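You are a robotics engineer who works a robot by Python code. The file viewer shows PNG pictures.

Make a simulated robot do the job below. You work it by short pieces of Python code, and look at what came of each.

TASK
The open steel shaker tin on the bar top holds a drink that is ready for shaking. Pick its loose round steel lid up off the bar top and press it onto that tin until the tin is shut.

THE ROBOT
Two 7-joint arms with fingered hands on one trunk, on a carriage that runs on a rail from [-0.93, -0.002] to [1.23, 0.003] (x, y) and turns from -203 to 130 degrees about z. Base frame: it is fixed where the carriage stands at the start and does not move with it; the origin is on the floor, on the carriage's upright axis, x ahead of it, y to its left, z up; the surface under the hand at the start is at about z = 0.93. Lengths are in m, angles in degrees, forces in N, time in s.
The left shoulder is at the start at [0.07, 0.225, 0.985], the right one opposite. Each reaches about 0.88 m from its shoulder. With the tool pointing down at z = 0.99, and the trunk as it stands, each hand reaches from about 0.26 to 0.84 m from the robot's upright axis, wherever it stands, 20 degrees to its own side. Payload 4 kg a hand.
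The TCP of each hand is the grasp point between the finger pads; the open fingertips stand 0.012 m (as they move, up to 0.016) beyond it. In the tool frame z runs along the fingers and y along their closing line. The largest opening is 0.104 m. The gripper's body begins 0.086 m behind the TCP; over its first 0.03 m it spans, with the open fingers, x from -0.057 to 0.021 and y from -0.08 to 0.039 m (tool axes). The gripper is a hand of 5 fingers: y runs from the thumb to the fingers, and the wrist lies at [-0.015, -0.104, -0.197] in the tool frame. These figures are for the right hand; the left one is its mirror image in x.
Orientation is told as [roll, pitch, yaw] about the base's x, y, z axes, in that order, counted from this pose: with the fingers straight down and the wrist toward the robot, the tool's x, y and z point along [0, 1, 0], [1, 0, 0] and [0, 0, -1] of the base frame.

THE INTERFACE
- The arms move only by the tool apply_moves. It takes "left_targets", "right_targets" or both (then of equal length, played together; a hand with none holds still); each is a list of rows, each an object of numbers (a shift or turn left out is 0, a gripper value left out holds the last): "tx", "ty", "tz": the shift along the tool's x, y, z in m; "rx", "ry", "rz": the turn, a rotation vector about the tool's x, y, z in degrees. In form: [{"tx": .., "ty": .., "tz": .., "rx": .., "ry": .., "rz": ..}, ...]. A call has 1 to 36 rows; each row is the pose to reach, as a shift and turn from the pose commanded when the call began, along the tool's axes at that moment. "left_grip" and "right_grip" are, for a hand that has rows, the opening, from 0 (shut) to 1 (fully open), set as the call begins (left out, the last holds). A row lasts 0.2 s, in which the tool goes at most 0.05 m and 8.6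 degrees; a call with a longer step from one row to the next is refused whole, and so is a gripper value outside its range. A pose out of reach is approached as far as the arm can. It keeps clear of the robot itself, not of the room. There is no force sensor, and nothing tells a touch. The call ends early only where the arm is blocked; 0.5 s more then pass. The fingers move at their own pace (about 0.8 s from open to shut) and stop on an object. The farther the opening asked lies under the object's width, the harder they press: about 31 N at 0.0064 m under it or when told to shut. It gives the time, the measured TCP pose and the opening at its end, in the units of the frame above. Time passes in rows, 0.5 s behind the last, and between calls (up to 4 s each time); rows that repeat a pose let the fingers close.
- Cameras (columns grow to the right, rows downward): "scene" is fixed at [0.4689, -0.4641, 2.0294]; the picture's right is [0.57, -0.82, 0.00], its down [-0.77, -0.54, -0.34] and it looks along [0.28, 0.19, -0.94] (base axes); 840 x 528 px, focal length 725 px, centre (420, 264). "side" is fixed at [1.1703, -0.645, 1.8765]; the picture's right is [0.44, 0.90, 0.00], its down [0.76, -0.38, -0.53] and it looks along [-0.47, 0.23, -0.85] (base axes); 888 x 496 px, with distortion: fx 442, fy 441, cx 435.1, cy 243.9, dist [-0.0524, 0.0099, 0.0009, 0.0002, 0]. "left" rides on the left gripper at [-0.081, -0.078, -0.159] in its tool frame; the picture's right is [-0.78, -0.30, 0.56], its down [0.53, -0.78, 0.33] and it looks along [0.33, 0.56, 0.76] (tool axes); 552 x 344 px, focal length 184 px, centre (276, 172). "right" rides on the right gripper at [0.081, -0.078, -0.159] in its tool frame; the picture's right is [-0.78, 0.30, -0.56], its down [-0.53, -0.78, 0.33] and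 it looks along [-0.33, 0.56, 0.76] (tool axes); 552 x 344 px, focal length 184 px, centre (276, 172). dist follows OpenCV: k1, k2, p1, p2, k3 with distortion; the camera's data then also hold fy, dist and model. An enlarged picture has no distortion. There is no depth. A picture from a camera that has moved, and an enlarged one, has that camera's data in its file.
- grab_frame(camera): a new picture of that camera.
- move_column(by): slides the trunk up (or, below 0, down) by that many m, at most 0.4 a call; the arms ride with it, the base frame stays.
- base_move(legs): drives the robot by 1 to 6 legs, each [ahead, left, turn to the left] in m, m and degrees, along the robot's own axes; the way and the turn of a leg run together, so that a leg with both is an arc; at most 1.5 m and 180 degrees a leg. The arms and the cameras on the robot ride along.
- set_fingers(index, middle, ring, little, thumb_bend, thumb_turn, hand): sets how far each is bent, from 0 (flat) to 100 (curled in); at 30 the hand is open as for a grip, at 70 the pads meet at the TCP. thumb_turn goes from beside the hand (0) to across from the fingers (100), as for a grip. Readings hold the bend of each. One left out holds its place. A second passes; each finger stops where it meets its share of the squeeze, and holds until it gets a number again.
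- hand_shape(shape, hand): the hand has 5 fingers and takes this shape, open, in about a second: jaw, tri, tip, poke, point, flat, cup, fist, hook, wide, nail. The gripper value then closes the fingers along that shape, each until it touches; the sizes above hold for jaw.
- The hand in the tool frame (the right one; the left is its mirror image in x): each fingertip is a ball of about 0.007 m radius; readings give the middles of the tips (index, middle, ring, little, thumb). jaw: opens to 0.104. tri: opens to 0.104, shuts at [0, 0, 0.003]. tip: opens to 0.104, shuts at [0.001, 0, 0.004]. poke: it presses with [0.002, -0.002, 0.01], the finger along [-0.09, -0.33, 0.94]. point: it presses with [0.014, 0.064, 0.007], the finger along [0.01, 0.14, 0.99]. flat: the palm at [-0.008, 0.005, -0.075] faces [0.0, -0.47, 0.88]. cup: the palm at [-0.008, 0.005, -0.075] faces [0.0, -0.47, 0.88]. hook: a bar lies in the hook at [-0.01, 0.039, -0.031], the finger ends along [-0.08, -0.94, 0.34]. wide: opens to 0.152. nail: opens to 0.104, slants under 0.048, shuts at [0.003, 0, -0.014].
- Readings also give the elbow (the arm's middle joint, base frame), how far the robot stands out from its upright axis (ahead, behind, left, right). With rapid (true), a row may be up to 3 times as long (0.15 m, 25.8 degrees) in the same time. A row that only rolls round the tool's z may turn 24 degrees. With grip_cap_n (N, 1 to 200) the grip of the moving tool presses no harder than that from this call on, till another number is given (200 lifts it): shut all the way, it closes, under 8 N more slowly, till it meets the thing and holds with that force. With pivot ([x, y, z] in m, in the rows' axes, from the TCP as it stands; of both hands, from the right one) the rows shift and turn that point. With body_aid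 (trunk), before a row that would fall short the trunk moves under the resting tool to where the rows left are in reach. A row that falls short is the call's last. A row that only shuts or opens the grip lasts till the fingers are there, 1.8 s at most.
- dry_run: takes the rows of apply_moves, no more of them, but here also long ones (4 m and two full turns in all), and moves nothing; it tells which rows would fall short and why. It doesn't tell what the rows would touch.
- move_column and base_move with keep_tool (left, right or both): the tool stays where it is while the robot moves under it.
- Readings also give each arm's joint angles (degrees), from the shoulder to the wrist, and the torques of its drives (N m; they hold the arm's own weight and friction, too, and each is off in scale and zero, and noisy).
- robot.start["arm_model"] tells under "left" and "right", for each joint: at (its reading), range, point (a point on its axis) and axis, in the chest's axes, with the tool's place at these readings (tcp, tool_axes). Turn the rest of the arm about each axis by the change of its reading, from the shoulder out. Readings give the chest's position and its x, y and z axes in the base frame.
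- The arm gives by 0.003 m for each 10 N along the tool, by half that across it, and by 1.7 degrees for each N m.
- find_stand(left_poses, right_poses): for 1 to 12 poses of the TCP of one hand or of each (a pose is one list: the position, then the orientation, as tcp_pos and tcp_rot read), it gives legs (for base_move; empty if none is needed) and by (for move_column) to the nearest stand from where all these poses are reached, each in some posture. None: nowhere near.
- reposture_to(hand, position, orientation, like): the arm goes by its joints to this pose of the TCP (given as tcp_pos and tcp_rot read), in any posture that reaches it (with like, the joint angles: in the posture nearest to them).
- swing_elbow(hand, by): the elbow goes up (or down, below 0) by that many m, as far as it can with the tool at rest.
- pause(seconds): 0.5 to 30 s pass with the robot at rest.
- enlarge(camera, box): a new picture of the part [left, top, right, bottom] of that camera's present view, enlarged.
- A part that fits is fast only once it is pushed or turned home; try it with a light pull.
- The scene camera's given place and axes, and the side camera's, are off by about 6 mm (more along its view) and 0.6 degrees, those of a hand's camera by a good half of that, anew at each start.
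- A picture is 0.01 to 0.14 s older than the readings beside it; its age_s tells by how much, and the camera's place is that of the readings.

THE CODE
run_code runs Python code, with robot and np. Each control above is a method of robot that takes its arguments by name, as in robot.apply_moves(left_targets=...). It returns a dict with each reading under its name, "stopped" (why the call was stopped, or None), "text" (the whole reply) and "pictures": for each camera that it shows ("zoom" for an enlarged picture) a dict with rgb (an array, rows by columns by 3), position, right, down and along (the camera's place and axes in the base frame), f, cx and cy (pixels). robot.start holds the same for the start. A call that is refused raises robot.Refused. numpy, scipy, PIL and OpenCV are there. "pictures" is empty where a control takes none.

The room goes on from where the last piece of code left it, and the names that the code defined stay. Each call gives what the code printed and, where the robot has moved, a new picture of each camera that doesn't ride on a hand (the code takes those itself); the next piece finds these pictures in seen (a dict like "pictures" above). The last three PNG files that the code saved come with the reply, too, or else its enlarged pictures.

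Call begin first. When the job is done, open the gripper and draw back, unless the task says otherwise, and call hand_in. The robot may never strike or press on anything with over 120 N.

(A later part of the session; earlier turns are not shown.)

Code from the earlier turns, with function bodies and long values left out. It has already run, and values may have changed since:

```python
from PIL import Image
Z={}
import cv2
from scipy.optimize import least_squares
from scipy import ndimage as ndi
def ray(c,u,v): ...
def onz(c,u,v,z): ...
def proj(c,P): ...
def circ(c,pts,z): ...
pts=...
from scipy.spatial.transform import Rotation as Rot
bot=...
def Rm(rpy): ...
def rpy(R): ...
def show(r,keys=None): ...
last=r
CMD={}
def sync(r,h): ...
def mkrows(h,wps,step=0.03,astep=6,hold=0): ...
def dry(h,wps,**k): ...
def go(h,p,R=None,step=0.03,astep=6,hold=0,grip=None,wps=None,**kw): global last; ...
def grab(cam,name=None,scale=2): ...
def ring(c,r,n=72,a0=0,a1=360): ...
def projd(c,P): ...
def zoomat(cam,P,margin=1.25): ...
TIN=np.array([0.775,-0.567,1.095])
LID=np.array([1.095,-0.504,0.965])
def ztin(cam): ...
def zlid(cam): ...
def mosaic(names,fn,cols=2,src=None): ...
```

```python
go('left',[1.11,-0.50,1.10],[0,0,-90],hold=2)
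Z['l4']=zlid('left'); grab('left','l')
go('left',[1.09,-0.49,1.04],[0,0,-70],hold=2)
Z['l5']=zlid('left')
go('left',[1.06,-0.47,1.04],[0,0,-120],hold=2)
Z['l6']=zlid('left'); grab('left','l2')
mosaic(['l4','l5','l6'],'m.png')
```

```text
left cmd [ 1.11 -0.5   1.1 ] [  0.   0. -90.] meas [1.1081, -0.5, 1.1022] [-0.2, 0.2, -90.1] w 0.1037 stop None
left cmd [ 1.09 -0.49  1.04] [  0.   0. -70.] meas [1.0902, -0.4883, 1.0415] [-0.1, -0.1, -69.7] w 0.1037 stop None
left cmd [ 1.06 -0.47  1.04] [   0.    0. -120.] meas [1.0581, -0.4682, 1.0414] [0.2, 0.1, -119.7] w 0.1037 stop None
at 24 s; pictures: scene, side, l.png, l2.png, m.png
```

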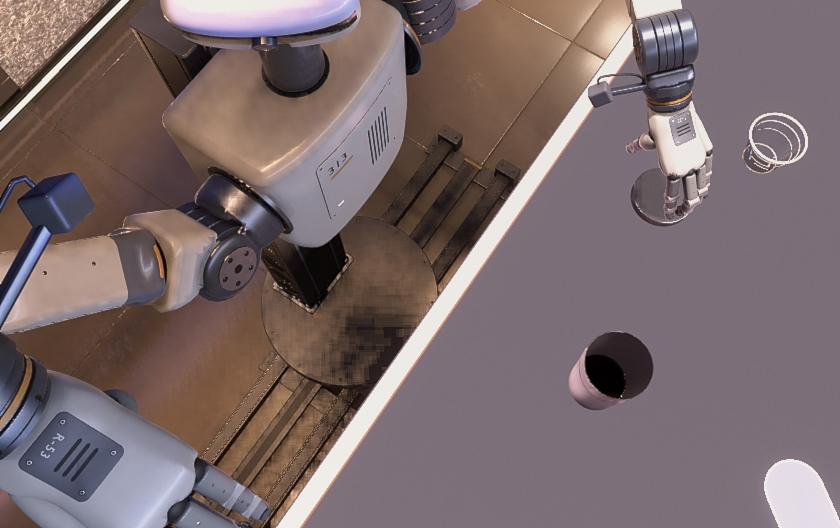

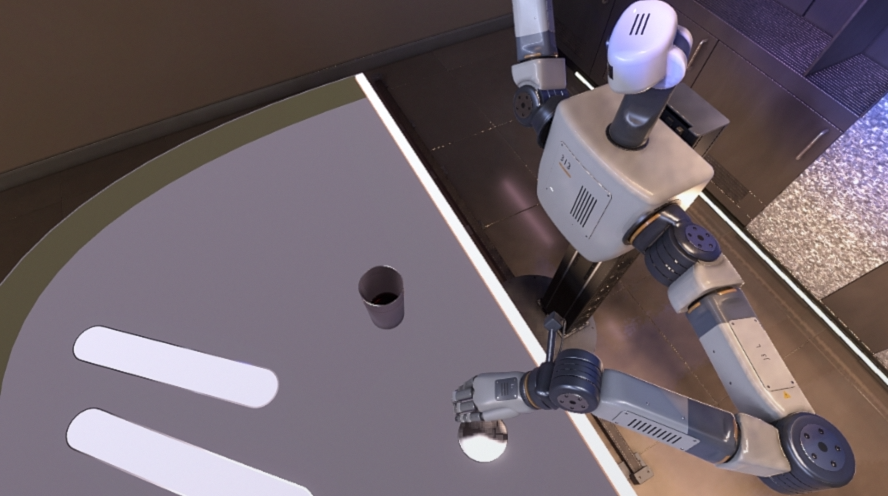

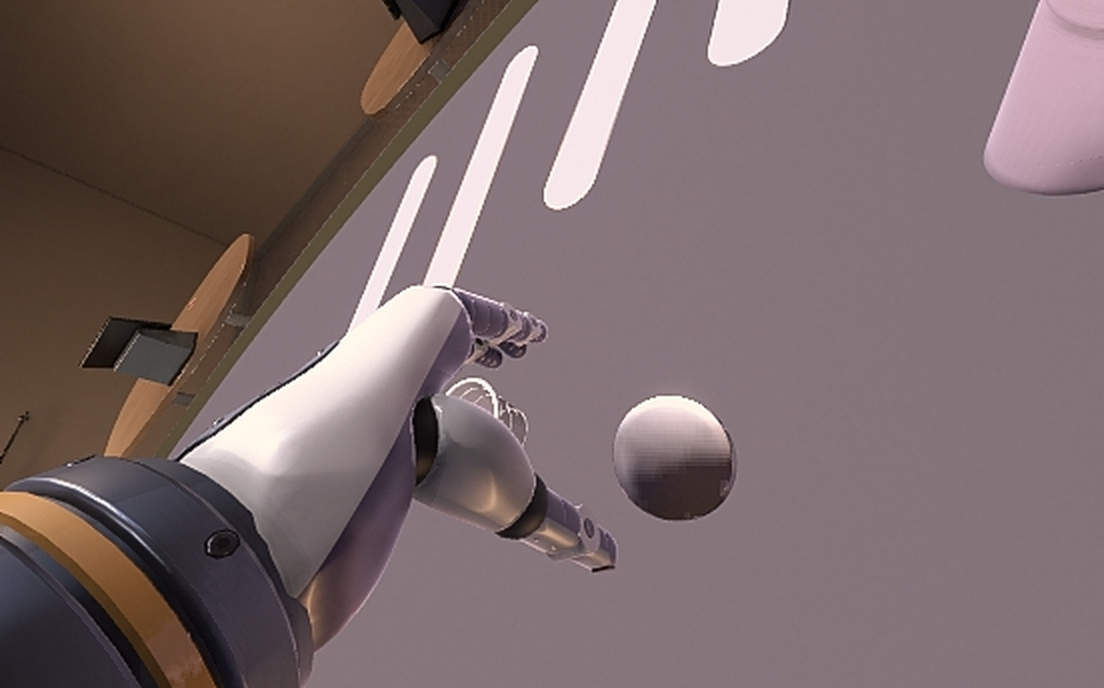

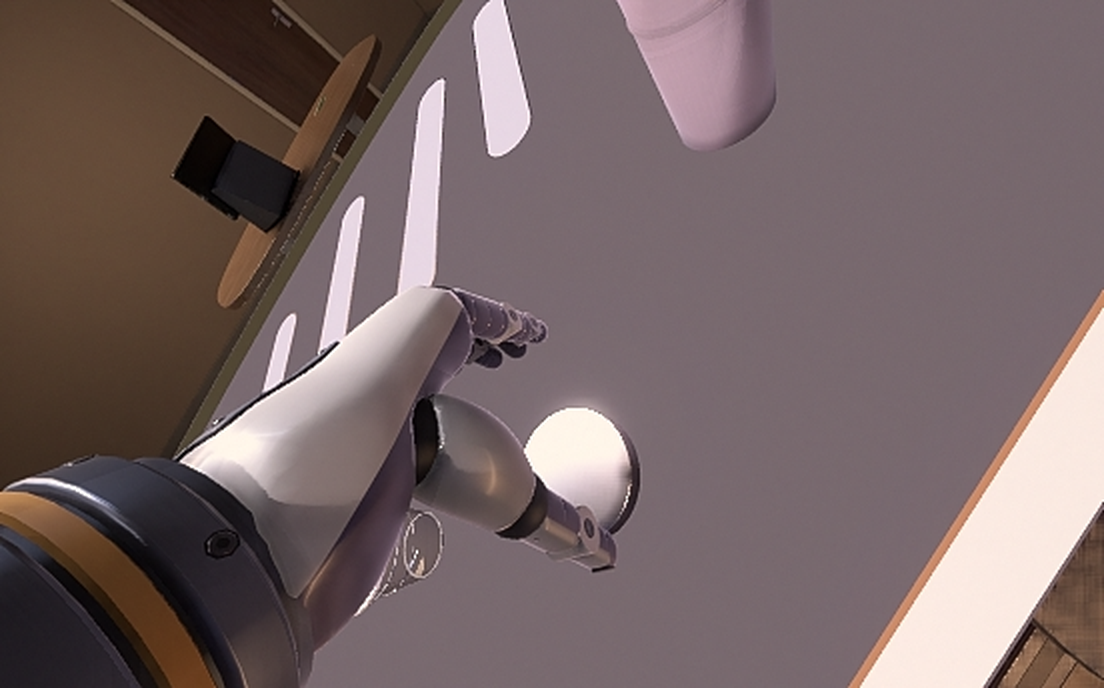

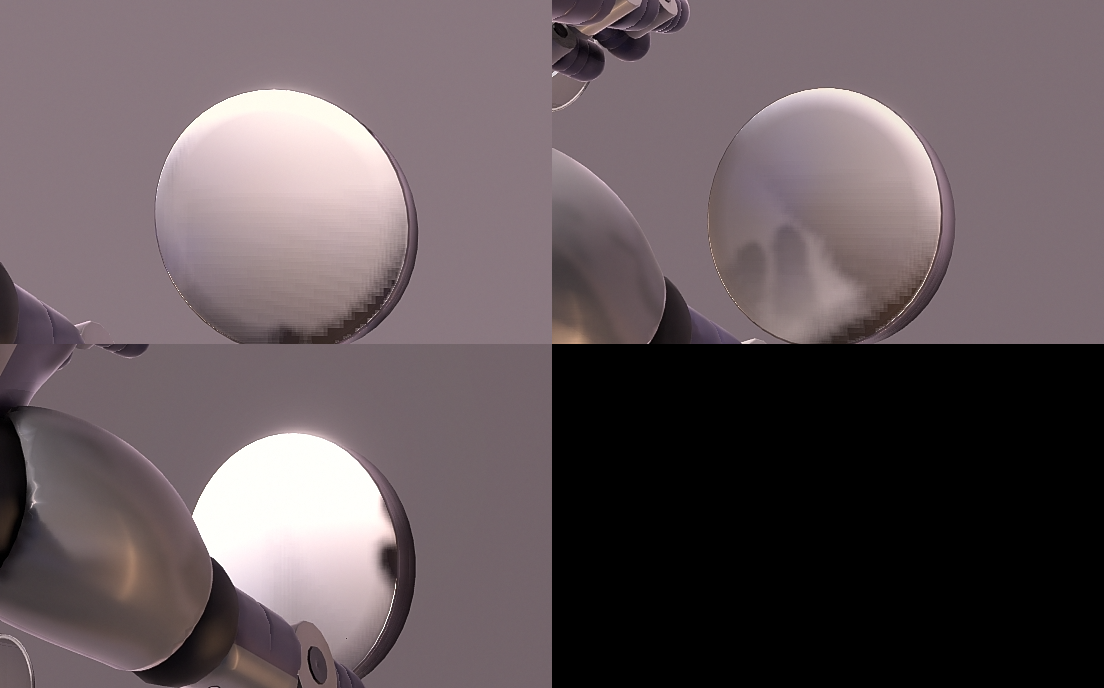

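```python
def off(p,dx,dy): return [(u-dx,v-dy) for u,v in p]
pts['t1']=[(275,68),(138,207),(420,222),(160,130),(215,82),(350,88),(400,136),(400,295),(360,333),(165,290),(210,330)]
pts['l1']=off([(830,74),(752,200),(838,335),(915,210),(780,106),(890,115),(775,293),(895,295)],552,0)
pts['t2']=off([(250,409),(318,490),(190,629),(200,422),(295,425),(300,555),(255,608),(150,612),(172,444)],0,344)
pts['t3']=off([(855,397),(913,447),(778,569),(727,515),(760,450),(810,410),(890,505),(840,550),(740,552),(895,410)],552,344)
pts['l3']=off([(192,870),(310,1028),(391,915),(215,955),(255,1008),(365,1000),(375,835),(340,787),(205,808)],0,688)
pts['l4']=[(275,89),(155,212),(408,225),(190,125),(360,124),(180,290),(385,298),(220,327)]
pts['l5']=off([(828,88),(708,215),(941,212),(745,123),(905,122),(730,295),(915,295),(770,333),(860,338)],552,0)
pts['l6']=off([(295,433),(398,560),(200,500),(240,451),(360,461),(390,510),(380,635),(358,665)],0,344)
def refine(img,p,win=4,n=120,maxgap=45):
    g=ndi.gaussian_filter(img.astype(float),(0.8,0.8,0))
    p=np.array(p,np.float32); cur=p
    for it in range(3):
        (cx,cy),(a,b),th=cv2.fitEllipse(np.array(cur,np.float32)); th=np.radians(th); a/=2;b/=2
        t=np.linspace(0,2*np.pi,n,endpoint=False)
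        M=np.array([[np.cos(th),-np.sin(th)],[np.sin(th),np.cos(th)]])
        E=(M@np.stack([a*np.cos(t),b*np.sin(t)])).T+[cx,cy]
        N=(M@np.stack([b*np.cos(t),a*np.sin(t)])).T; N/=np.linalg.norm(N,axis=1)[:,None]
        out=[];ds=[]
        s=np.arange(-win,win+.01,.25)
        for e,nn in zip(E,N):
            if np.linalg.norm(p-e,axis=1).min()>maxgap: continue
            Q=e+s[:,None]*nn
            if Q.min()<1 or Q[:,0].max()>img.shape[1]-2 or Q[:,1].max()>img.shape[0]-2: continue
            pr=np.stack([ndi.map_coordinates(g[...,k],[Q[:,1],Q[:,0]],order=1) for k in range(3)],1)
            gr=np.linalg.norm(np.gradient(pr,axis=0),axis=1)
            k=gr.argmax()
            if gr[k]<0.8: continue
            w=np.where(gr>0.5*gr[k],gr,0); d=(w*s).sum()/w.sum()
            out.append(e+d*nn); ds.append(d)
        out=np.array(out); ds=np.array(ds)
        cur=out[np.abs(ds-np.median(ds))<(2.5 if it==0 else 1.5)]
        win=3
    return cur
EP={n:refine(Z[n]['rgb'],pts[n]) for n in pts}
def draw(n,P,col=(0,255,0),im=None):
    im=Z[n]['rgb'].copy() if im is None else im
    for u,v in P:
        if np.isfinite(u) and abs(u)<5000 and abs(v)<5000: cv2.circle(im,(int(round(u)),int(round(v))),1,col,-1)
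    return im
mosaic([draw(n,EP[n]) for n in ['t1','t2','t3','l1','l3','l4','l5','l6']],'m.png',cols=3)
for n in ['sc_tin','sc_lid']: Z[n]['cam']='scene'
for n in ['sd_tin','sd_lid']: Z[n]['cam']='side'
def fix(c,e):
    A=np.stack([c['right'],c['down'],c['along']],1); U,_,Vt=np.linalg.svd(A); A=U@Vt
    d=dict(c); d['position']=c['position']+A@e[:3]; B=A@Rot.from_rotvec(e[3:6]).as_matrix()
    d['right'],d['down'],d['along']=B.T; return d
def cres(c,P,C,r):
    P=np.asarray(P,float)
    D=c['along']+np.outer((P[:,0]-c['cx'])/c['f'],c['right'])+np.outer((P[:,1]-c['cy'])/c['f'],c['down'])
    X=c['position']+D*((C[2]-c['position'][2])/D[:,2])[:,None]
    return np.linalg.norm(X[:,:2]-C[:2],axis=1)-r
CI={'scene':0,'side':1,'left':2,'right':3}
SIG=np.array([[.004,.004,.008]+[np.radians(.45)]*3]*2+[[.0025,.0025,.004]+[np.radians(.3)]*3]*2)
def bundle(names):
    def f(x):
        E=x[8:32].reshape(4,6); out=[(E/SIG).ravel()]
        for n in names:
            o=x[0:4] if ('tin' in n or n[0]=='t') else x[4:8]
            c=fix(Z[n],E[CI[Z[n]['cam']]])
            out.append(cres(c,EP[n],o[:3],o[3])/0.0004*np.sqrt(4/len(EP[n])))
        return np.concatenate(out)
    r=least_squares(f,np.r_[TIN,0.045,LID,0.048,np.zeros(24)],x_scale=0.001)
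    x=r.x; sd_=np.sqrt(np.diag(np.linalg.inv(r.jac.T@r.jac)))
    print('tin',x[:4].round(4),sd_[:4].round(4)); print('lid',x[4:8].round(4),sd_[4:8].round(4))
    E=x[8:].reshape(4,6); print(E[:,:3].round(4),np.degrees(E[:,3:]).round(2))
    for n in names:
        o=x[0:4] if ('tin' in n or n[0]=='t') else x[4:8]
        c=fix(Z[n],E[CI[Z[n]['cam']]]); print(n,len(EP[n]),(circ(c,EP[n],o[2])[0]-o[[0,1,3]]).round(4))
    return x,E
X,E=bundle(list(EP))
```

```text
tin [ 0.7732 -0.5604  1.0812  0.0452] [0.0003 0.0003 0.0027 0.0001]
lid [ 1.1014 -0.4958  0.9475  0.0486] [0.0003 0.0003 0.0029 0.0001]
[[-0.0014 -0.0018  0.0016]
 [ 0.0028  0.0015 -0.01  ]
 [ 0.0019 -0.005   0.0022]
 [ 0.     -0.      0.    ]] [[-0.25 -0.48  0.05]
 [-0.08  0.46  0.19]
 [ 0.01 -0.3  -0.19]
 [ 0.    0.   -0.  ]]
sc_tin 102 [-0.0001 -0.     -0.0003]
sd_tin 110 [-0.     -0.     -0.0001]
sc_lid 119 [0.     0.     0.0002]
sd_lid 120 [-0.  0. -0.]
t1 91 [-0.0002  0.0002  0.0003]
l1 113 [0.0001 0.0002 0.    ]
t2 84 [ 0.0004 -0.0003  0.0002]
t3 117 [ 0.0002  0.0003 -0.0001]
l3 74 [-0.0013 -0.0004  0.001 ]
l4 88 [-0.0004  0.0001 -0.0003]
l5 103 [ 0.0001  0.0001 -0.0002]
l6 74 [ 0.0012 -0.0003 -0.    ]
at 24 s; pictures: m.png
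```

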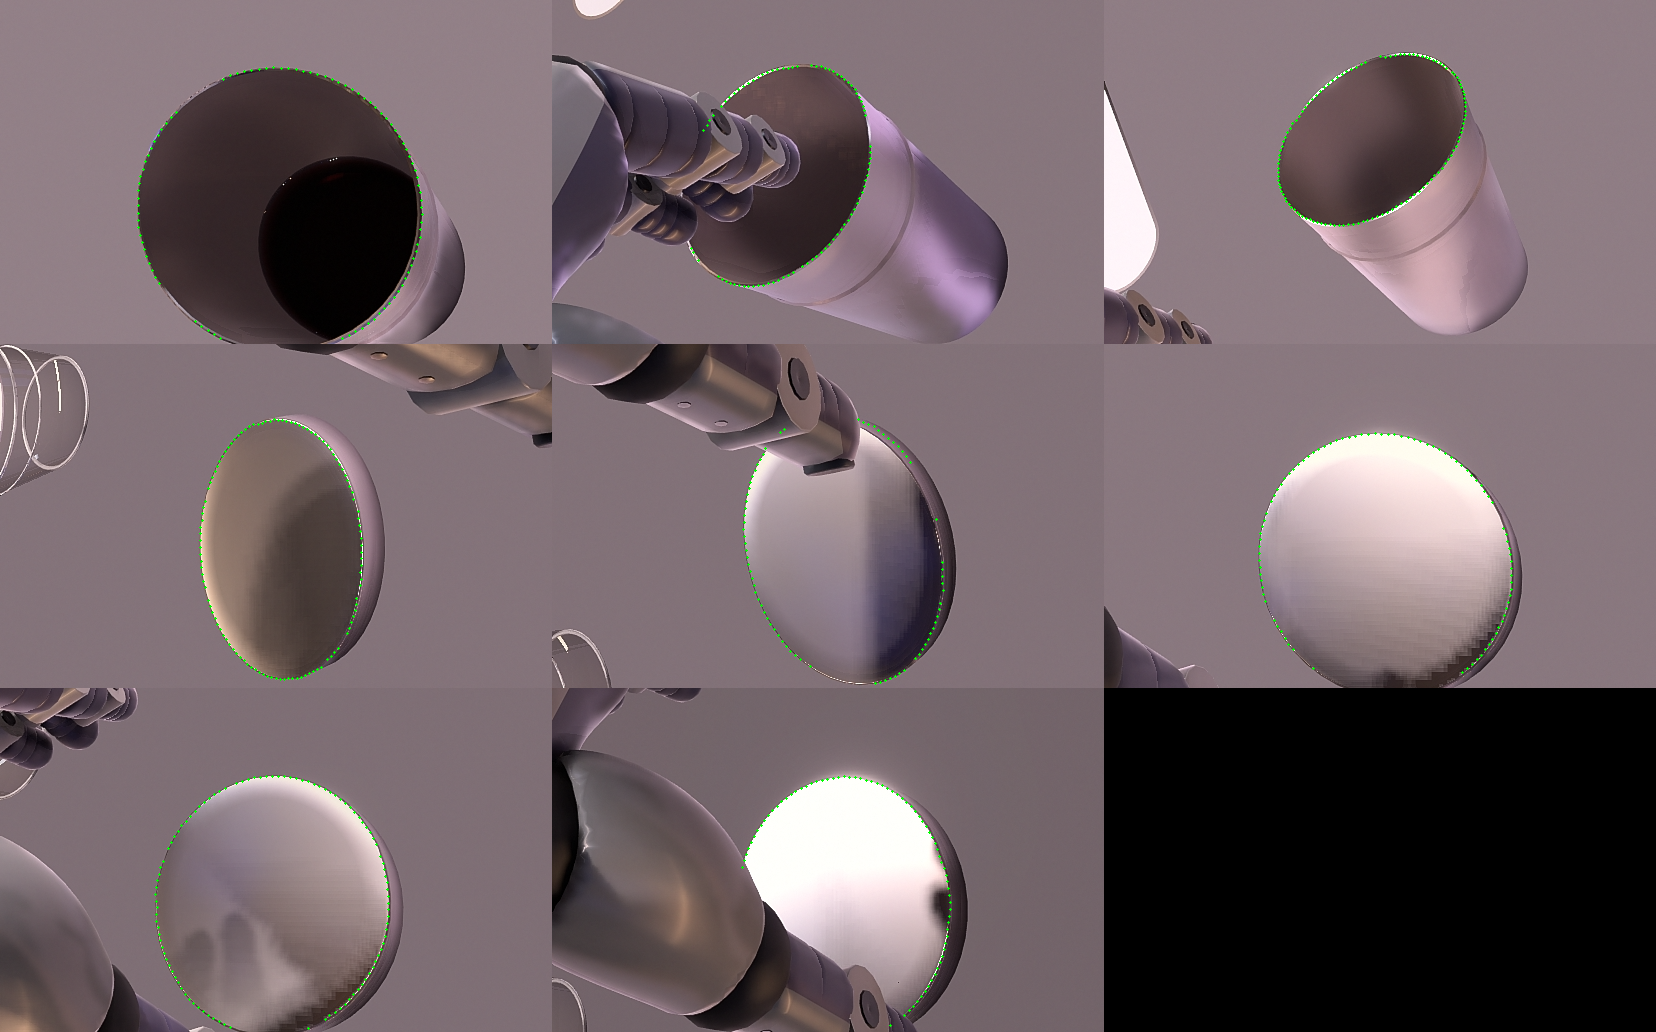

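```python
X,E=bundle([n for n in EP if n!='l3'])
TIN=X[:3].copy(); RT=X[3]; LID=X[4:7].copy(); RL=X[7]
def FC(c): return fix(c,E[CI[c['cam']]])
lb={'l1':off([(937,200),(920,125),(920,275),(880,80)],552,0),'sc_lid':[(228,260),(415,425),(270,358),(340,410),(490,412)],'l5':off([(955,220),(935,298),(945,165)],552,0),'l6':off([(415,565),(400,635),(405,505)],0,344)}
for n,p in lb.items():
    c=FC(Z[n]); r=least_squares(lambda z:cres(c,p,np.array([LID[0],LID[1],z[0]]),RL),[0.93]); print(n,r.x.round(4),(LID[2]-r.x).round(4),r.fun.round(4))
bot['t3']=off([(975,615),(960,655),(910,679),(875,670)],552,344)
bot['t2']=off([(456,605),(440,655),(385,687),(448,575)],0,344)
r=least_squares(lambda x:np.concatenate([cres(FC(Z[n]),p,np.array([TIN[0],TIN[1],x[0]]),x[1]) for n,p in bot.items()]),[0.93,0.038]); print(r.x,r.fun.round(4))
r=robot.hand_shape(shape='wide',hand='left'); last=r; print(r['left_width'],r['left_fingertips'],r['left_bend'])
go('left',[LID[0],LID[1],1.02],[0,0,-90],hold=2,grip=0.82)
print(last['left_width'],last['left_fingertips'],last['left_bend'])
grab('left','l')
```

```text
tin [ 0.7736 -0.5611  1.0816  0.0451] [0.0004 0.0004 0.0028 0.0001]
lid [ 1.102  -0.4969  0.9474  0.0485] [0.0004 0.0004 0.0029 0.0001]
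[[-0.0011 -0.0013  0.003 ]
 [ 0.0025  0.0009 -0.0105]
 [ 0.0021 -0.0052  0.0034]
 [ 0.     -0.     -0.    ]] [[-0.23 -0.43  0.06]
 [-0.15  0.46  0.26]
 [ 0.05 -0.44 -0.23]
 [-0.    0.   -0.  ]]
sc_tin 102 [-0.     -0.     -0.0003]
sd_tin 110 [ 0.     -0.     -0.0001]
sc_lid 119 [-0.      0.      0.0003]
sd_lid 120 [-0.0001  0.      0.0001]
t1 91 [-0.0002 -0.0002  0.0003]
l1 113 [-0.0001 -0.0001  0.0001]
t2 84 [ 0.0004 -0.      0.0002]
t3 117 [ 0.0001  0.0002 -0.0001]
l4 88 [-0.0005 -0.0001 -0.0002]
l5 103 [ 0.0002  0.0003 -0.0002]
l6 74 [ 0.0004 -0.0002  0.    ]
l1 [0.9306] [0.0168] [ 0.0003  0.0003 -0.0008 -0.0002]
sc_lid [0.9306] [0.0169] [ 0.0004  0.0001 -0.0007 -0.0002  0.0017]
l5 [0.9281] [0.0193] [-0.0007  0.0005  0.0003]
l6 [0.9302] [0.0172] [-0.0006  0.0001  0.0006]
[0.93434056 0.03819249] [ 0.0004  0.0005  0.0008  0.0008  0.0013 -0.0021 -0.0007  0.      0.0004
  0.0007  0.001  -0.0005  0.0015  0.0004 -0.0018 -0.0009 -0.001  -0.0002
 -0.0008]
0.1491 [[-0.0056, 0.0818, -0.0122], [0.0109, 0.0806, -0.0109], [0.0281, 0.0818, -0.0145], [0.0452, 0.0757, -0.0347], [-0.0003, -0.0829, -0.0152]] [15.0, 18.0, 14.0, 2.0, 0.0, 100.0]
left cmd [ 1.102  -0.4969  1.02  ] [  0.   0. -90.] meas [1.1013, -0.4972, 1.0224] [-0.3, 0.1, -89.9] w 0.1245 stop None
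0.1245 [[-0.0057, 0.0689, -0.0031], [0.0104, 0.069, -0.0018], [0.0283, 0.0696, -0.0061], [0.0428, 0.0666, -0.0262], [0.0003, -0.0697, -0.0037]] [25.0, 24.0, 23.0, 17.0, 0.0, 100.0]
at 27 s; pictures: scene, side, l.png
```

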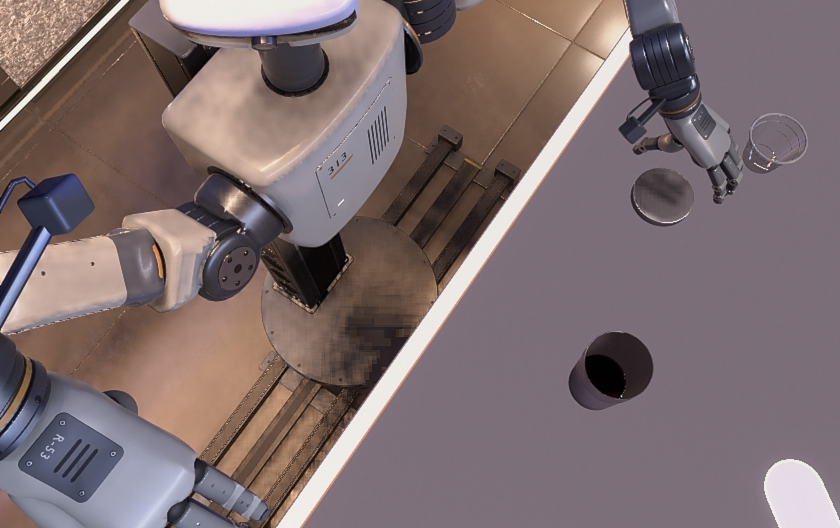

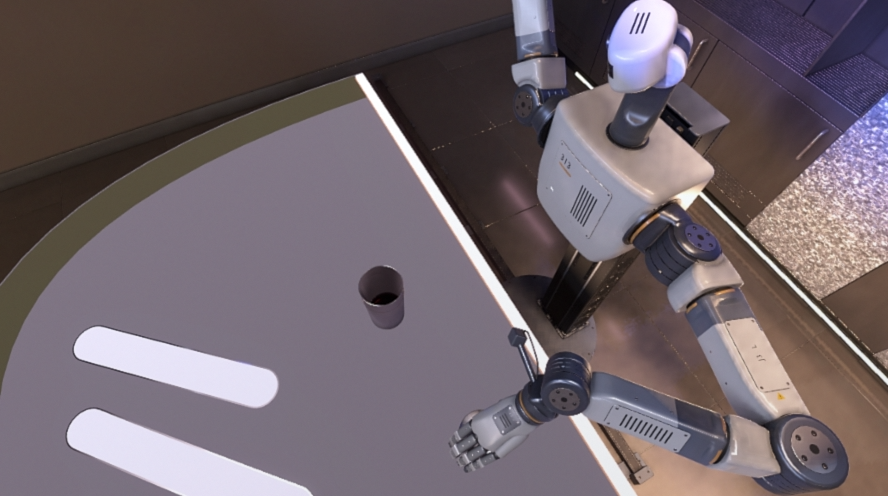

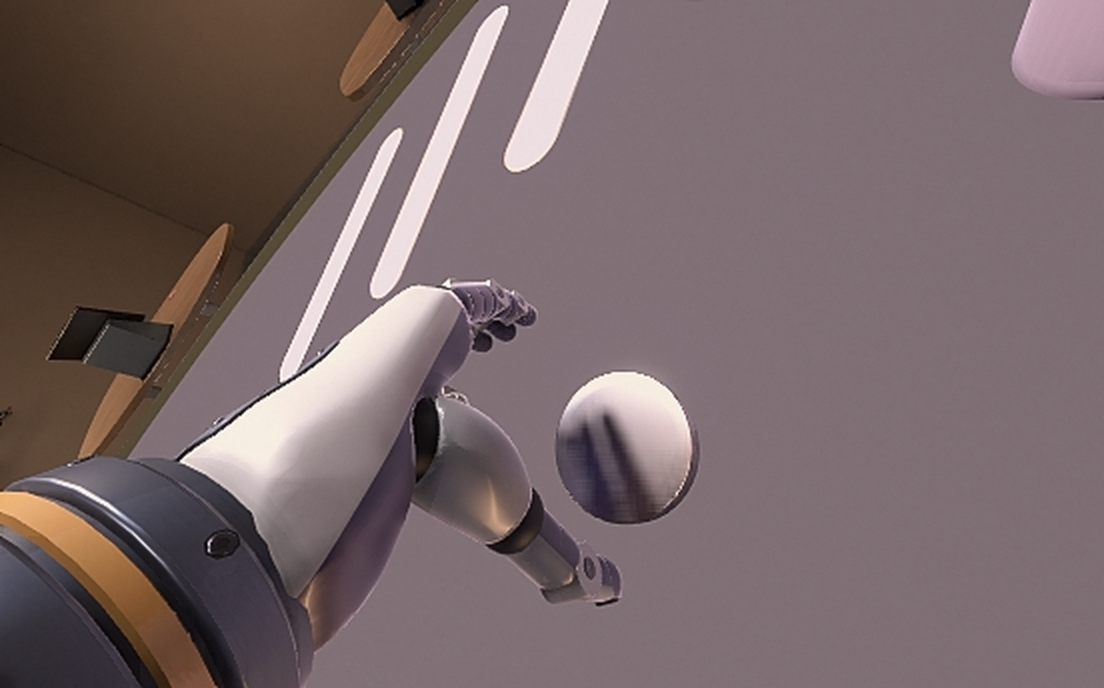

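```python
for g in [0.76,0.70,0.64,0.58,0.5]:
    go('left',CMD['left'][0],None,hold=1,grip=g)
    print(g,last['left_width'],last['left_fingertips'],last['left_bend'])
go('left',CMD['left'][0],None,hold=1,grip=0.75)
Z['h0']=zoomat('left',np.vstack([ring(np.array(last['left_tcp_pos']),0.07)]),1.2)
mosaic(['h0'],'m.png',cols=1)
```

```text
left cmd [ 1.102  -0.4969  1.02  ] [  0.   0. -90.] meas [1.1013, -0.4971, 1.0224] [-0.2, 0.1, -90.0] w 0.1159 stop None
0.76 0.1159 [[-0.006, 0.0639, -0.0004], [0.0103, 0.0643, 0.0019], [0.0275, 0.0654, -0.0029], [0.0426, 0.0635, -0.0233], [-0.0004, -0.0648, -0.0011]] [28.0, 27.0, 26.0, 23.0, 15.0, 97.0]
left cmd [ 1.102  -0.4969  1.02  ] [  0.   0. -90.] meas [1.1013, -0.4971, 1.0224] [-0.2, 0.1, -90.0] w 0.1057 stop None
0.7 0.1057 [[-0.0059, 0.0595, 0.0019], [0.0111, 0.0603, 0.0027], [0.0263, 0.0606, 0.0004], [0.0437, 0.0589, -0.0203], [-0.0001, -0.0611, 0.0008]] [30.0, 29.0, 29.0, 29.0, 30.0, 97.0]
left cmd [ 1.102  -0.4969  1.02  ] [  0.   0. -90.] meas [1.1013, -0.4971, 1.0224] [-0.2, 0.1, -90.0] w 0.0934 stop None
0.64 0.0934 [[-0.0059, 0.0551, 0.0038], [0.0116, 0.0556, 0.0047], [0.0269, 0.0577, 0.0001], [0.0438, 0.0543, -0.0172], [-0.0005, -0.056, 0.0018]] [33.0, 33.0, 32.0, 33.0, 35.0, 97.0]
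left cmd [ 1.102  -0.4969  1.02  ] [  0.   0. -90.] meas [1.1013, -0.4971, 1.0224] [-0.2, 0.1, -90.0] w 0.0882 stop None
0.58 0.0882 [[-0.006, 0.0494, 0.0045], [0.0113, 0.0514, 0.0038], [0.0265, 0.0523, -0.0001], [0.0433, 0.0505, -0.0154], [0.0, -0.0476, 0.0038]] [37.0, 36.0, 36.0, 37.0, 37.0, 98.0]
left cmd [ 1.102  -0.4969  1.02  ] [  0.   0. -90.] meas [1.1013, -0.4971, 1.0224] [-0.2, 0.1, -90.0] w 0.0765 stop None
0.5 0.0765 [[-0.0056, 0.0453, 0.0043], [0.0111, 0.0451, 0.0039], [0.0271, 0.0458, 0.0], [0.0423, 0.0463, -0.0148], [0.0003, -0.0449, 0.0025]] [41.0, 41.0, 41.0, 41.0, 41.0, 99.0]
left cmd [ 1.102  -0.4969  1.02  ] [  0.   0. -90.] meas [1.1013, -0.4971, 1.0224] [-0.2, 0.1, -90.0] w 0.1127 stop None
at 34 s; pictures: scene, side, m.png
```

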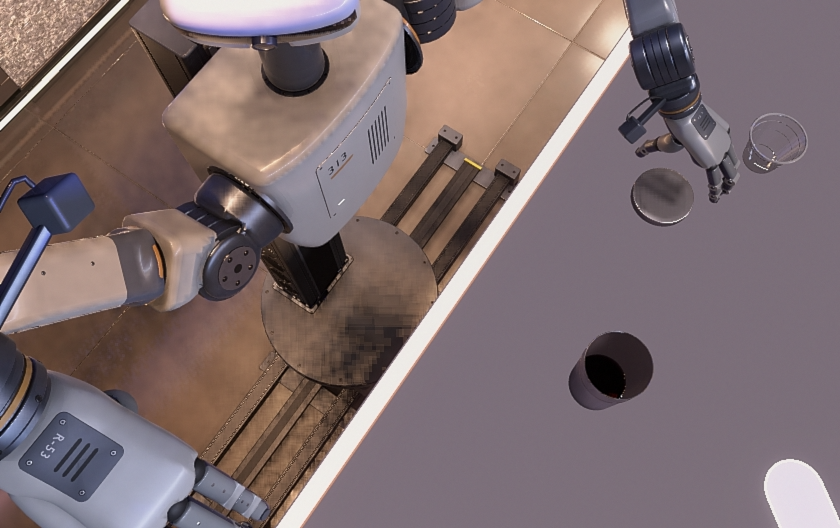

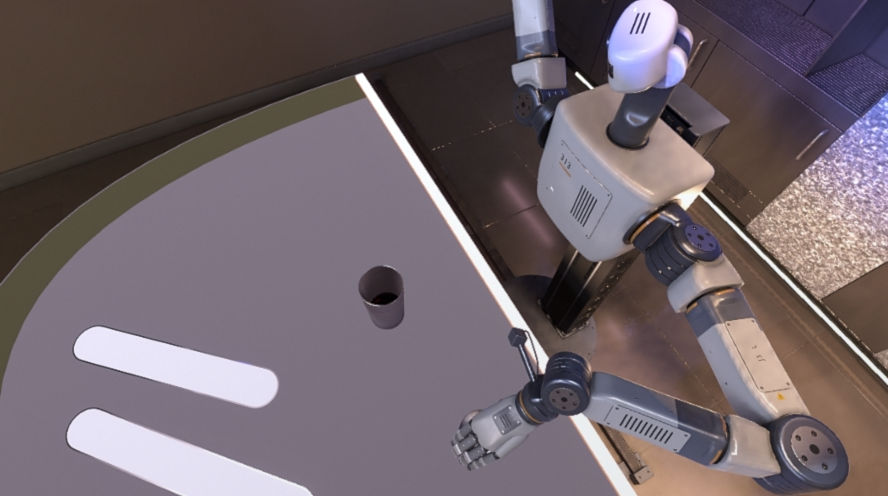

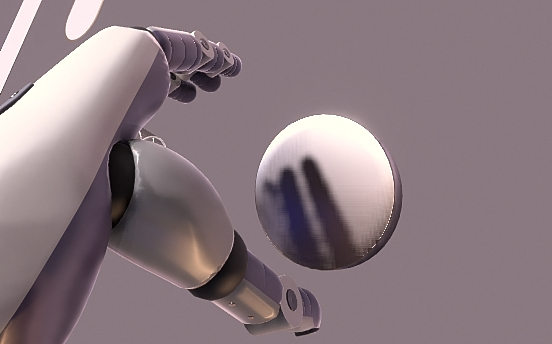

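```python
def campose(Pc,yaw,pitch=-60,roll=0):
    R=Rm([roll,pitch,yaw]); return np.array(Pc)-R@np.array([0.081,-0.078,-0.159]),R
pR,RR=campose([0.53,-0.51,1.105],-30)
print(pR)
sync(last,'right')
dry('right',[([0.50,-0.55,1.35],[0,-30,-70]),(pR+[-0.04,0,0.1],RR),(pR,RR)],step=0.05)
print(robot.find_stand(right_poses=[[*pR,*rpy(RR)]])['text'])
```

```text
[ 0.64252499 -0.66849708  1.09304998]
right hand would fall short: row 14, 15, 16, 17, 18, 19 (row 14: joint 1, 5 at its end (1 is at the shoulder); short by 0.024 m and 6.0 degrees; another posture of the arm reaches the last pose; with body_aid the robot looks for a place from which the rows are in reach)
right fingertips at the last pose, as now bent (base frame): [[0.675, -0.68, 1.142], [0.667, -0.696, 1.142], [0.656, -0.709, 1.144], [0.633, -0.713, 1.152], [0.62, -0.656, 1.041]]
legs: []
by: 0.0
at 34 s; pictures: scene, side
```

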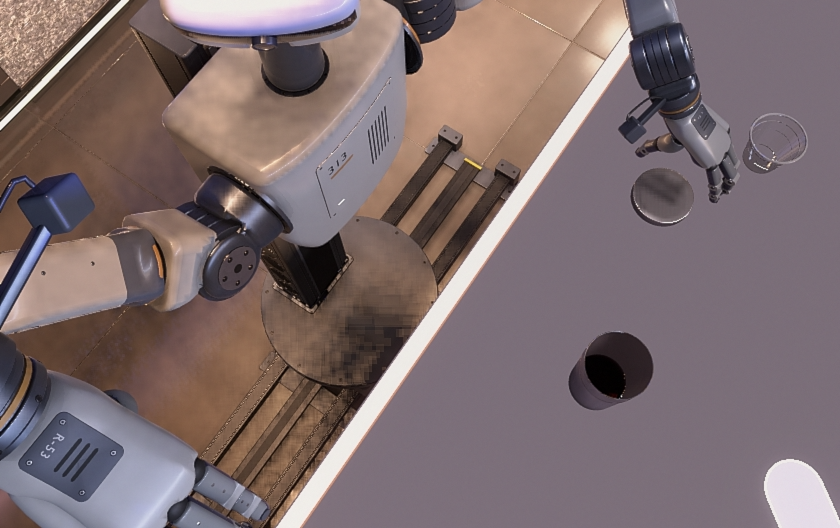

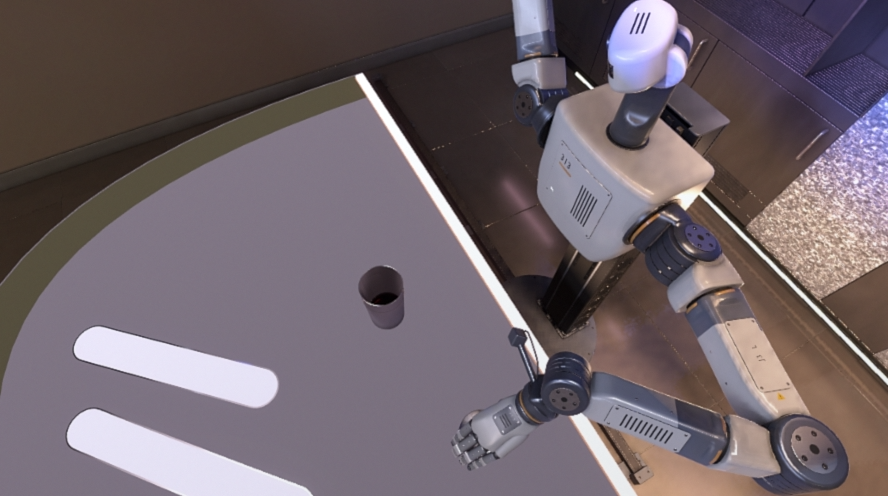

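```python
AM=robot.start['arm_model']
def fk(h,q,rd=None):
    rd=rd or last; m=AM[h]; R=np.eye(3); t=np.zeros(3); P=[]
    for i in range(7):
        a=np.array(m['axis'][i]); a=a/np.linalg.norm(a); p=np.array(m['point'][i]); P.append(R@p+t)
        Ri=Rot.from_rotvec(a*np.radians(q[i]-m['at'][i])).as_matrix()
        t=t+R@(p-Ri@p); R=R@Ri
    C=np.array(rd['chest axes']).T; c=np.array(rd['chest position'])
    return C@(R@np.array(m['tcp'])+t)+c, C@R@np.array(m['tool_axes']).T, np.array([C@p+c for p in P])
print(fk('right',last['right_joint angles'])[0],last['right_tcp_pos'])
def iks(h,p,R,n=40):
    rg=np.array(AM[h]['range']); out=[]; rs=np.random.RandomState(0)
    for k in range(n):
        q0=rs.uniform(rg[:,0]+10,rg[:,1]-10)
        def f(q):
            a,B,_=fk(h,q); return np.r_[(a-p)*3,Rot.from_matrix(B.T@R).as_rotvec()]
        r=least_squares(f,q0,bounds=(rg[:,0],rg[:,1]),max_nfev=60)
        if r.cost<1e-6: out.append((min((r.x-rg[:,0]).min(),(rg[:,1]-r.x).min()),r.x,fk(h,r.x)[2][3]))
    return sorted(out,key=lambda o:-o[0])
for m,q,e in iks('right',pR,RR): print(round(m),q.round(0),e.round(3))
```

```text
[ 0.40472657 -0.30539545  1.51977411] [0.4035, -0.3048, 1.519]
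63 [ 69.  53. -76.  81.   8.  35.  71.] [ 0.314 -0.277  1.133]
63 [ 62.  52. -65.  81.  -4.  35.  79.] [ 0.319 -0.274  1.109]
63 [ 73.  54. -82.  81.  14.  35.  67.] [ 0.313 -0.28   1.146]
63 [ 57.  50. -56.  81. -14.  35.  86.] [ 0.326 -0.271  1.089]
63 [ 54.  49. -52.  81. -20.  36.  90.] [ 0.33  -0.27   1.079]
63 [ 53.  48. -49.  81. -23.  37.  92.] [ 0.333 -0.27   1.072]
63 [ 51.  47. -45.  81. -27.  37.  95.] [ 0.338 -0.269  1.063]
56 [ 79.  54. -91.  81.  23.  37.  61.] [ 0.312 -0.284  1.164]
51 [ 38.  29. -12.  81. 113. -53. -65.] [ 0.416 -0.273  0.983]
49 [ 84.  54. -98.  81.  30.  38.  56.] [ 0.313 -0.287  1.179]
48 [ 38.  25.  -8.  81. 108. -57. -63.] [ 0.432 -0.275  0.975]
40 [ 37.  17.   3.  81.  98. -65. -61.] [ 0.474 -0.284  0.961]
34 [ 42.  38. -26.  81. 130. -44. -72.] [ 0.373 -0.269  1.017]
30 [  96.   51. -117.   81.   46.   43.   47.] [ 0.321 -0.297  1.219]
29 [ 44.  40. -31.  81. 135. -42. -74.] [ 0.363 -0.268  1.027]
28 [  94.   52. -114.   81. -136.  -42. -132.] [ 0.319 -0.296  1.213]
24 [  91.   53. -110.   81. -140.  -41. -130.] [ 0.317 -0.293  1.203]
22 [  89.   53. -107.   81. -142.  -40. -129.] [ 0.315 -0.292  1.198]
22 [  89.   53. -107.   81. -142.  -40. -128.] [ 0.315 -0.291  1.197]
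20 [  88.   53. -105.   81. -144.  -39. -128.] [ 0.315 -0.29   1.193]
18 [  87.   53. -103.   81. -146.  -39. -126.] [ 0.314 -0.289  1.189]
18 [ 44.  -5.  31.  81.  70. -89. -63.] [ 0.594 -0.318  0.974]
4 [110.  -9. 143.  81. 137. 108.  48.] [ 0.616 -0.393  1.305]
4 [  59.  -19.   60.   81.   44. -108.  -75.] [ 0.672 -0.353  1.046]
3 [110.  -8. 144.  81. 137. 108.  48.] [ 0.614 -0.393  1.306]
0 [111.  -6. 147.  81. 133. 106.  46.] [ 0.604 -0.392  1.313]
0 [ -66.  142.   26.   81. -103.  -61. -146.] [ 0.375 -0.329  1.302]
0 [-66. 142.  26.  81.  77.  61.  34.] [ 0.374 -0.329  1.302]
0 [-66. 142.  26.  81.  77.  61.  34.] [ 0.374 -0.329  1.301]
at 34 s; pictures: none, as the robot has not moved
```

```python
r=robot.reposture_to(hand='right',position=[0.45,-0.68,1.38],orientation=[0,-55,-55],like=[95,55,-85,75,15,25,65]); last=r; show(r); sync(r,'right')
dry('right',[(pR+[-0.03,0,0.1],RR),(pR,RR)],step=0.04)
```

```text
stopped : None
time_s : 38.1
left_tcp_pos : [1.1015, -0.4969, 1.0224]
left_tcp_rot : [-0.2, 0.1, -90.0]
left_width : 0.1127
left_joint angles : [101.5, 74.7, -100.0, 125.3, -116.9, 66.4, -123.5]
left_elbow : [1.3493, -0.1701, 1.2238]
right_tcp_pos : [0.4524, -0.6803, 1.3796]
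right_tcp_rot : [-0.3, -55.0, -54.8]
right_width : 0.1039
right_joint angles : [-22.7, 140.4, 3.6, 74.8, 64.5, 42.8, 74.7]
right_elbow : [0.3594, -0.1924, 1.4377]
robot x, y, heading : [0.7997, 0.0018, -89.5]
chest position : [0.7984, 0.0025, 1.2042]
every row is in reach
right fingertips at the last pose, as now bent (base frame): [[0.671, -0.678, 1.143], [0.664, -0.694, 1.143], [0.652, -0.707, 1.145], [0.63, -0.711, 1.153], [0.617, -0.654, 1.042]]
at 38 s; pictures: scene, side
```

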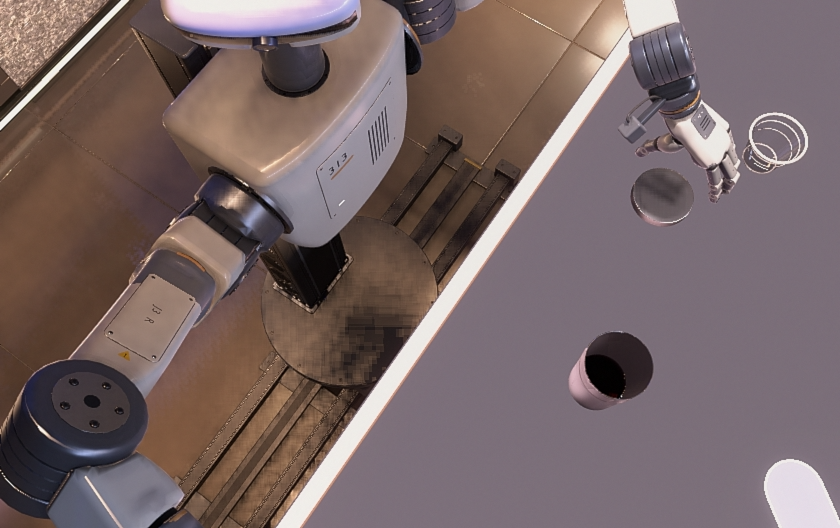

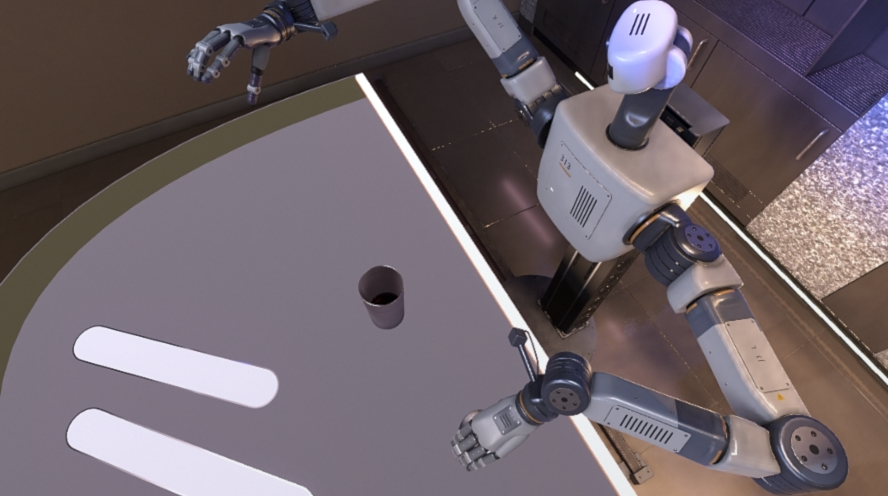

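```python
go('right',None,wps=[(pR+[-0.03,0,0.1],RR),(pR,RR)],step=0.025,hold=2); show(last,['right_joint angles','right_elbow','chest position'])
grab('right','r')
Z['tr1']=zoomat('right',np.vstack([ring(TIN+[0,0,0.02],0.05),ring(TIN-[0,0,0.04],0.05)]),1.1)
Z['lr1']=zoomat('right',np.vstack([ring(LID+[0,0,0.1],0.06),ring(LID-[0,0,0.02],0.06)]),1.1)
mosaic(['tr1','lr1'],'m.png')
```

```text
right cmd [ 0.6425 -0.6685  1.093 ] [  0. -60. -30.] meas [0.6397, -0.6665, 1.0946] [0.4, -60.2, -30.2] w 0.1039 stop None
right_joint angles : [-66.7, 140.0, 29.1, 81.1, 73.6, 58.7, 35.8]
right_elbow : [0.3645, -0.3243, 1.2956]
chest position : [0.7985, 0.0029, 1.2041]
at 42 s; pictures: scene, side, r.png, m.png
```

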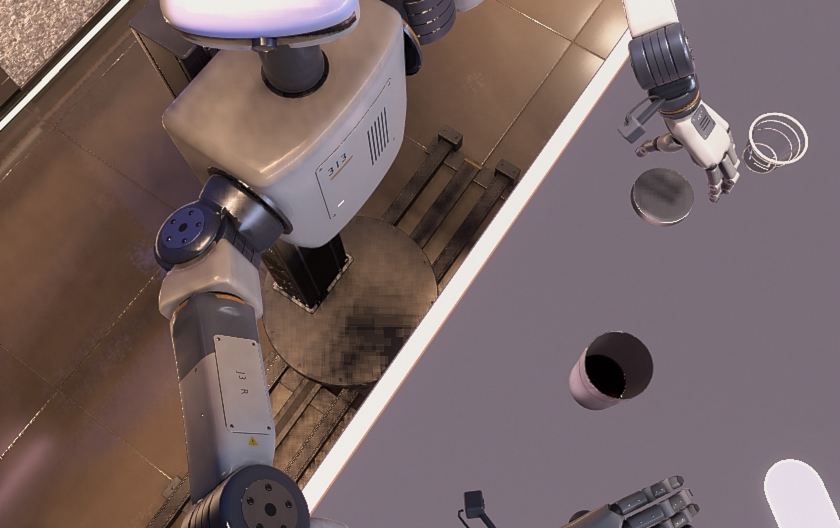

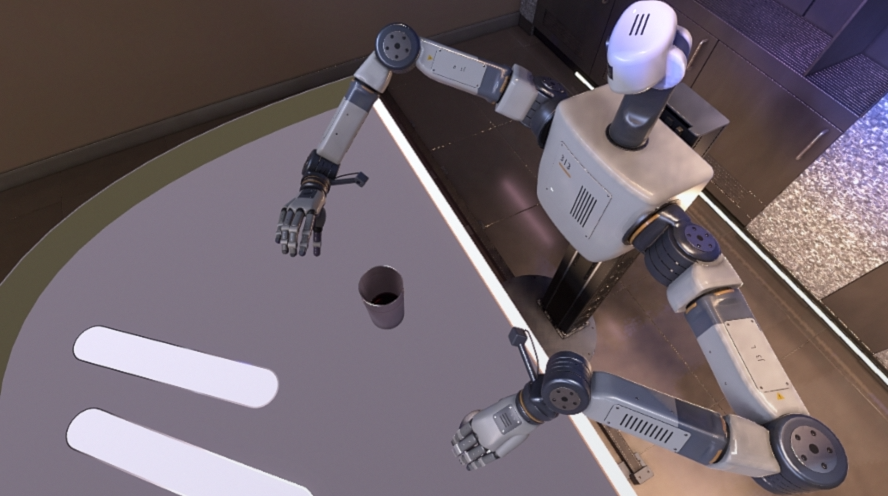

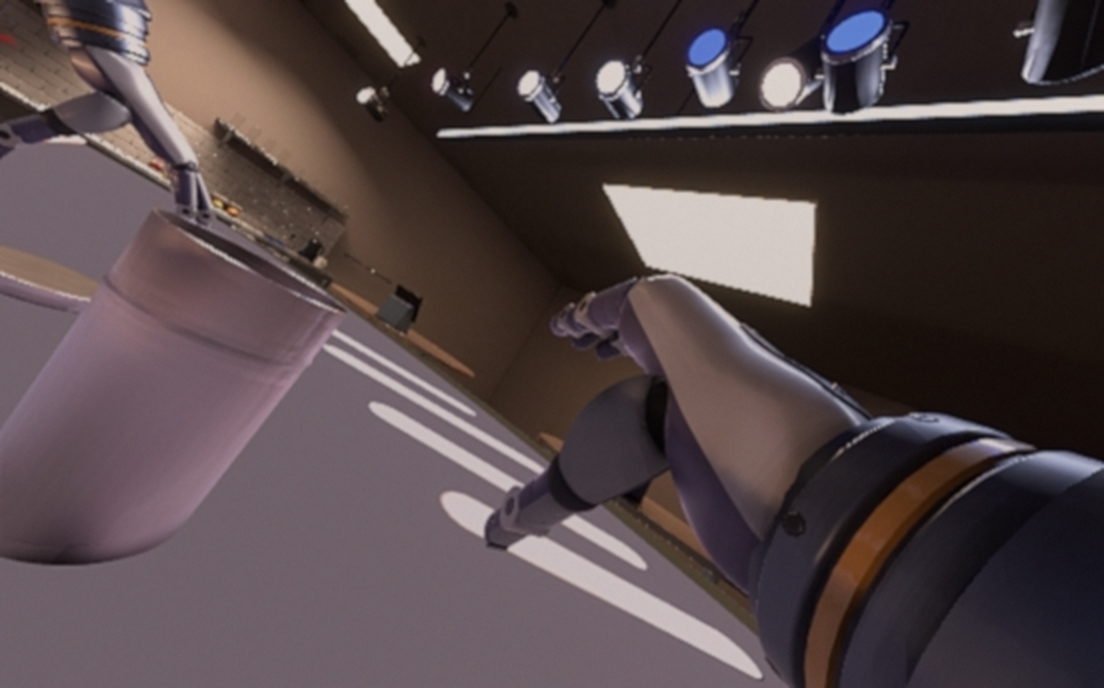

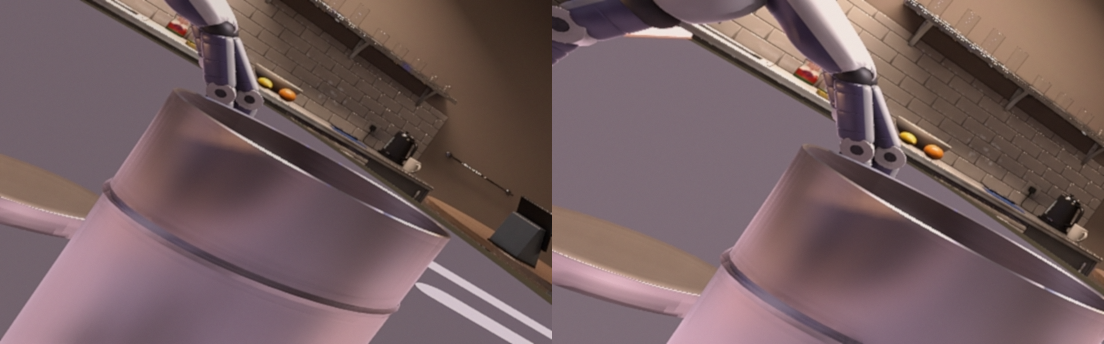

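```python
def servo(h,p,n=2,**k):
    p=np.array(p,float)
    for i in range(n):
        e=p-np.array(last[h+'_tcp_pos'])
        if np.linalg.norm(e)<0.0005: break
        go(h,CMD[h][0]+e,None,hold=1,**k)
G=np.array([LID[0]-0.002,LID[1],0.965])
servo('left',G,step=0.015)
Z['h1']=zoomat('left',ring(np.array(last['left_tcp_pos']),0.07),1.2)
c=FC(Z['h1'])
im=draw('h1',proj(c,ring(LID,RL)))
tips=np.array(last['left_tcp_pos'])+np.array(last['left_fingertips'])@Rm(last['left_tcp_rot']).T
print(tips.round(4))
im=draw('h1',proj(c,tips),(255,255,0),im)
Image.fromarray(im).resize((1104,688),Image.LANCZOS).save('m.png')
```

```text
left cmd [ 1.1018 -0.4979  0.9633] [  0.   0. -90.] meas [1.1014, -0.4956, 0.964] [-0.2, 0.1, -90.0] w 0.1127 stop None
left cmd [ 1.1004 -0.4992  0.9643] [  0.   0. -90.] meas [1.0995, -0.4977, 0.9657] [-0.2, 0.1, -90.0] w 0.1127 stop None
[[ 1.0932 -0.5618  0.9655]
 [ 1.1106 -0.5614  0.9634]
 [ 1.1261 -0.5627  0.9684]
 [ 1.1428 -0.5593  0.9871]
 [ 1.0995 -0.4346  0.9673]]
at 44 s; pictures: scene, side, m.png
```

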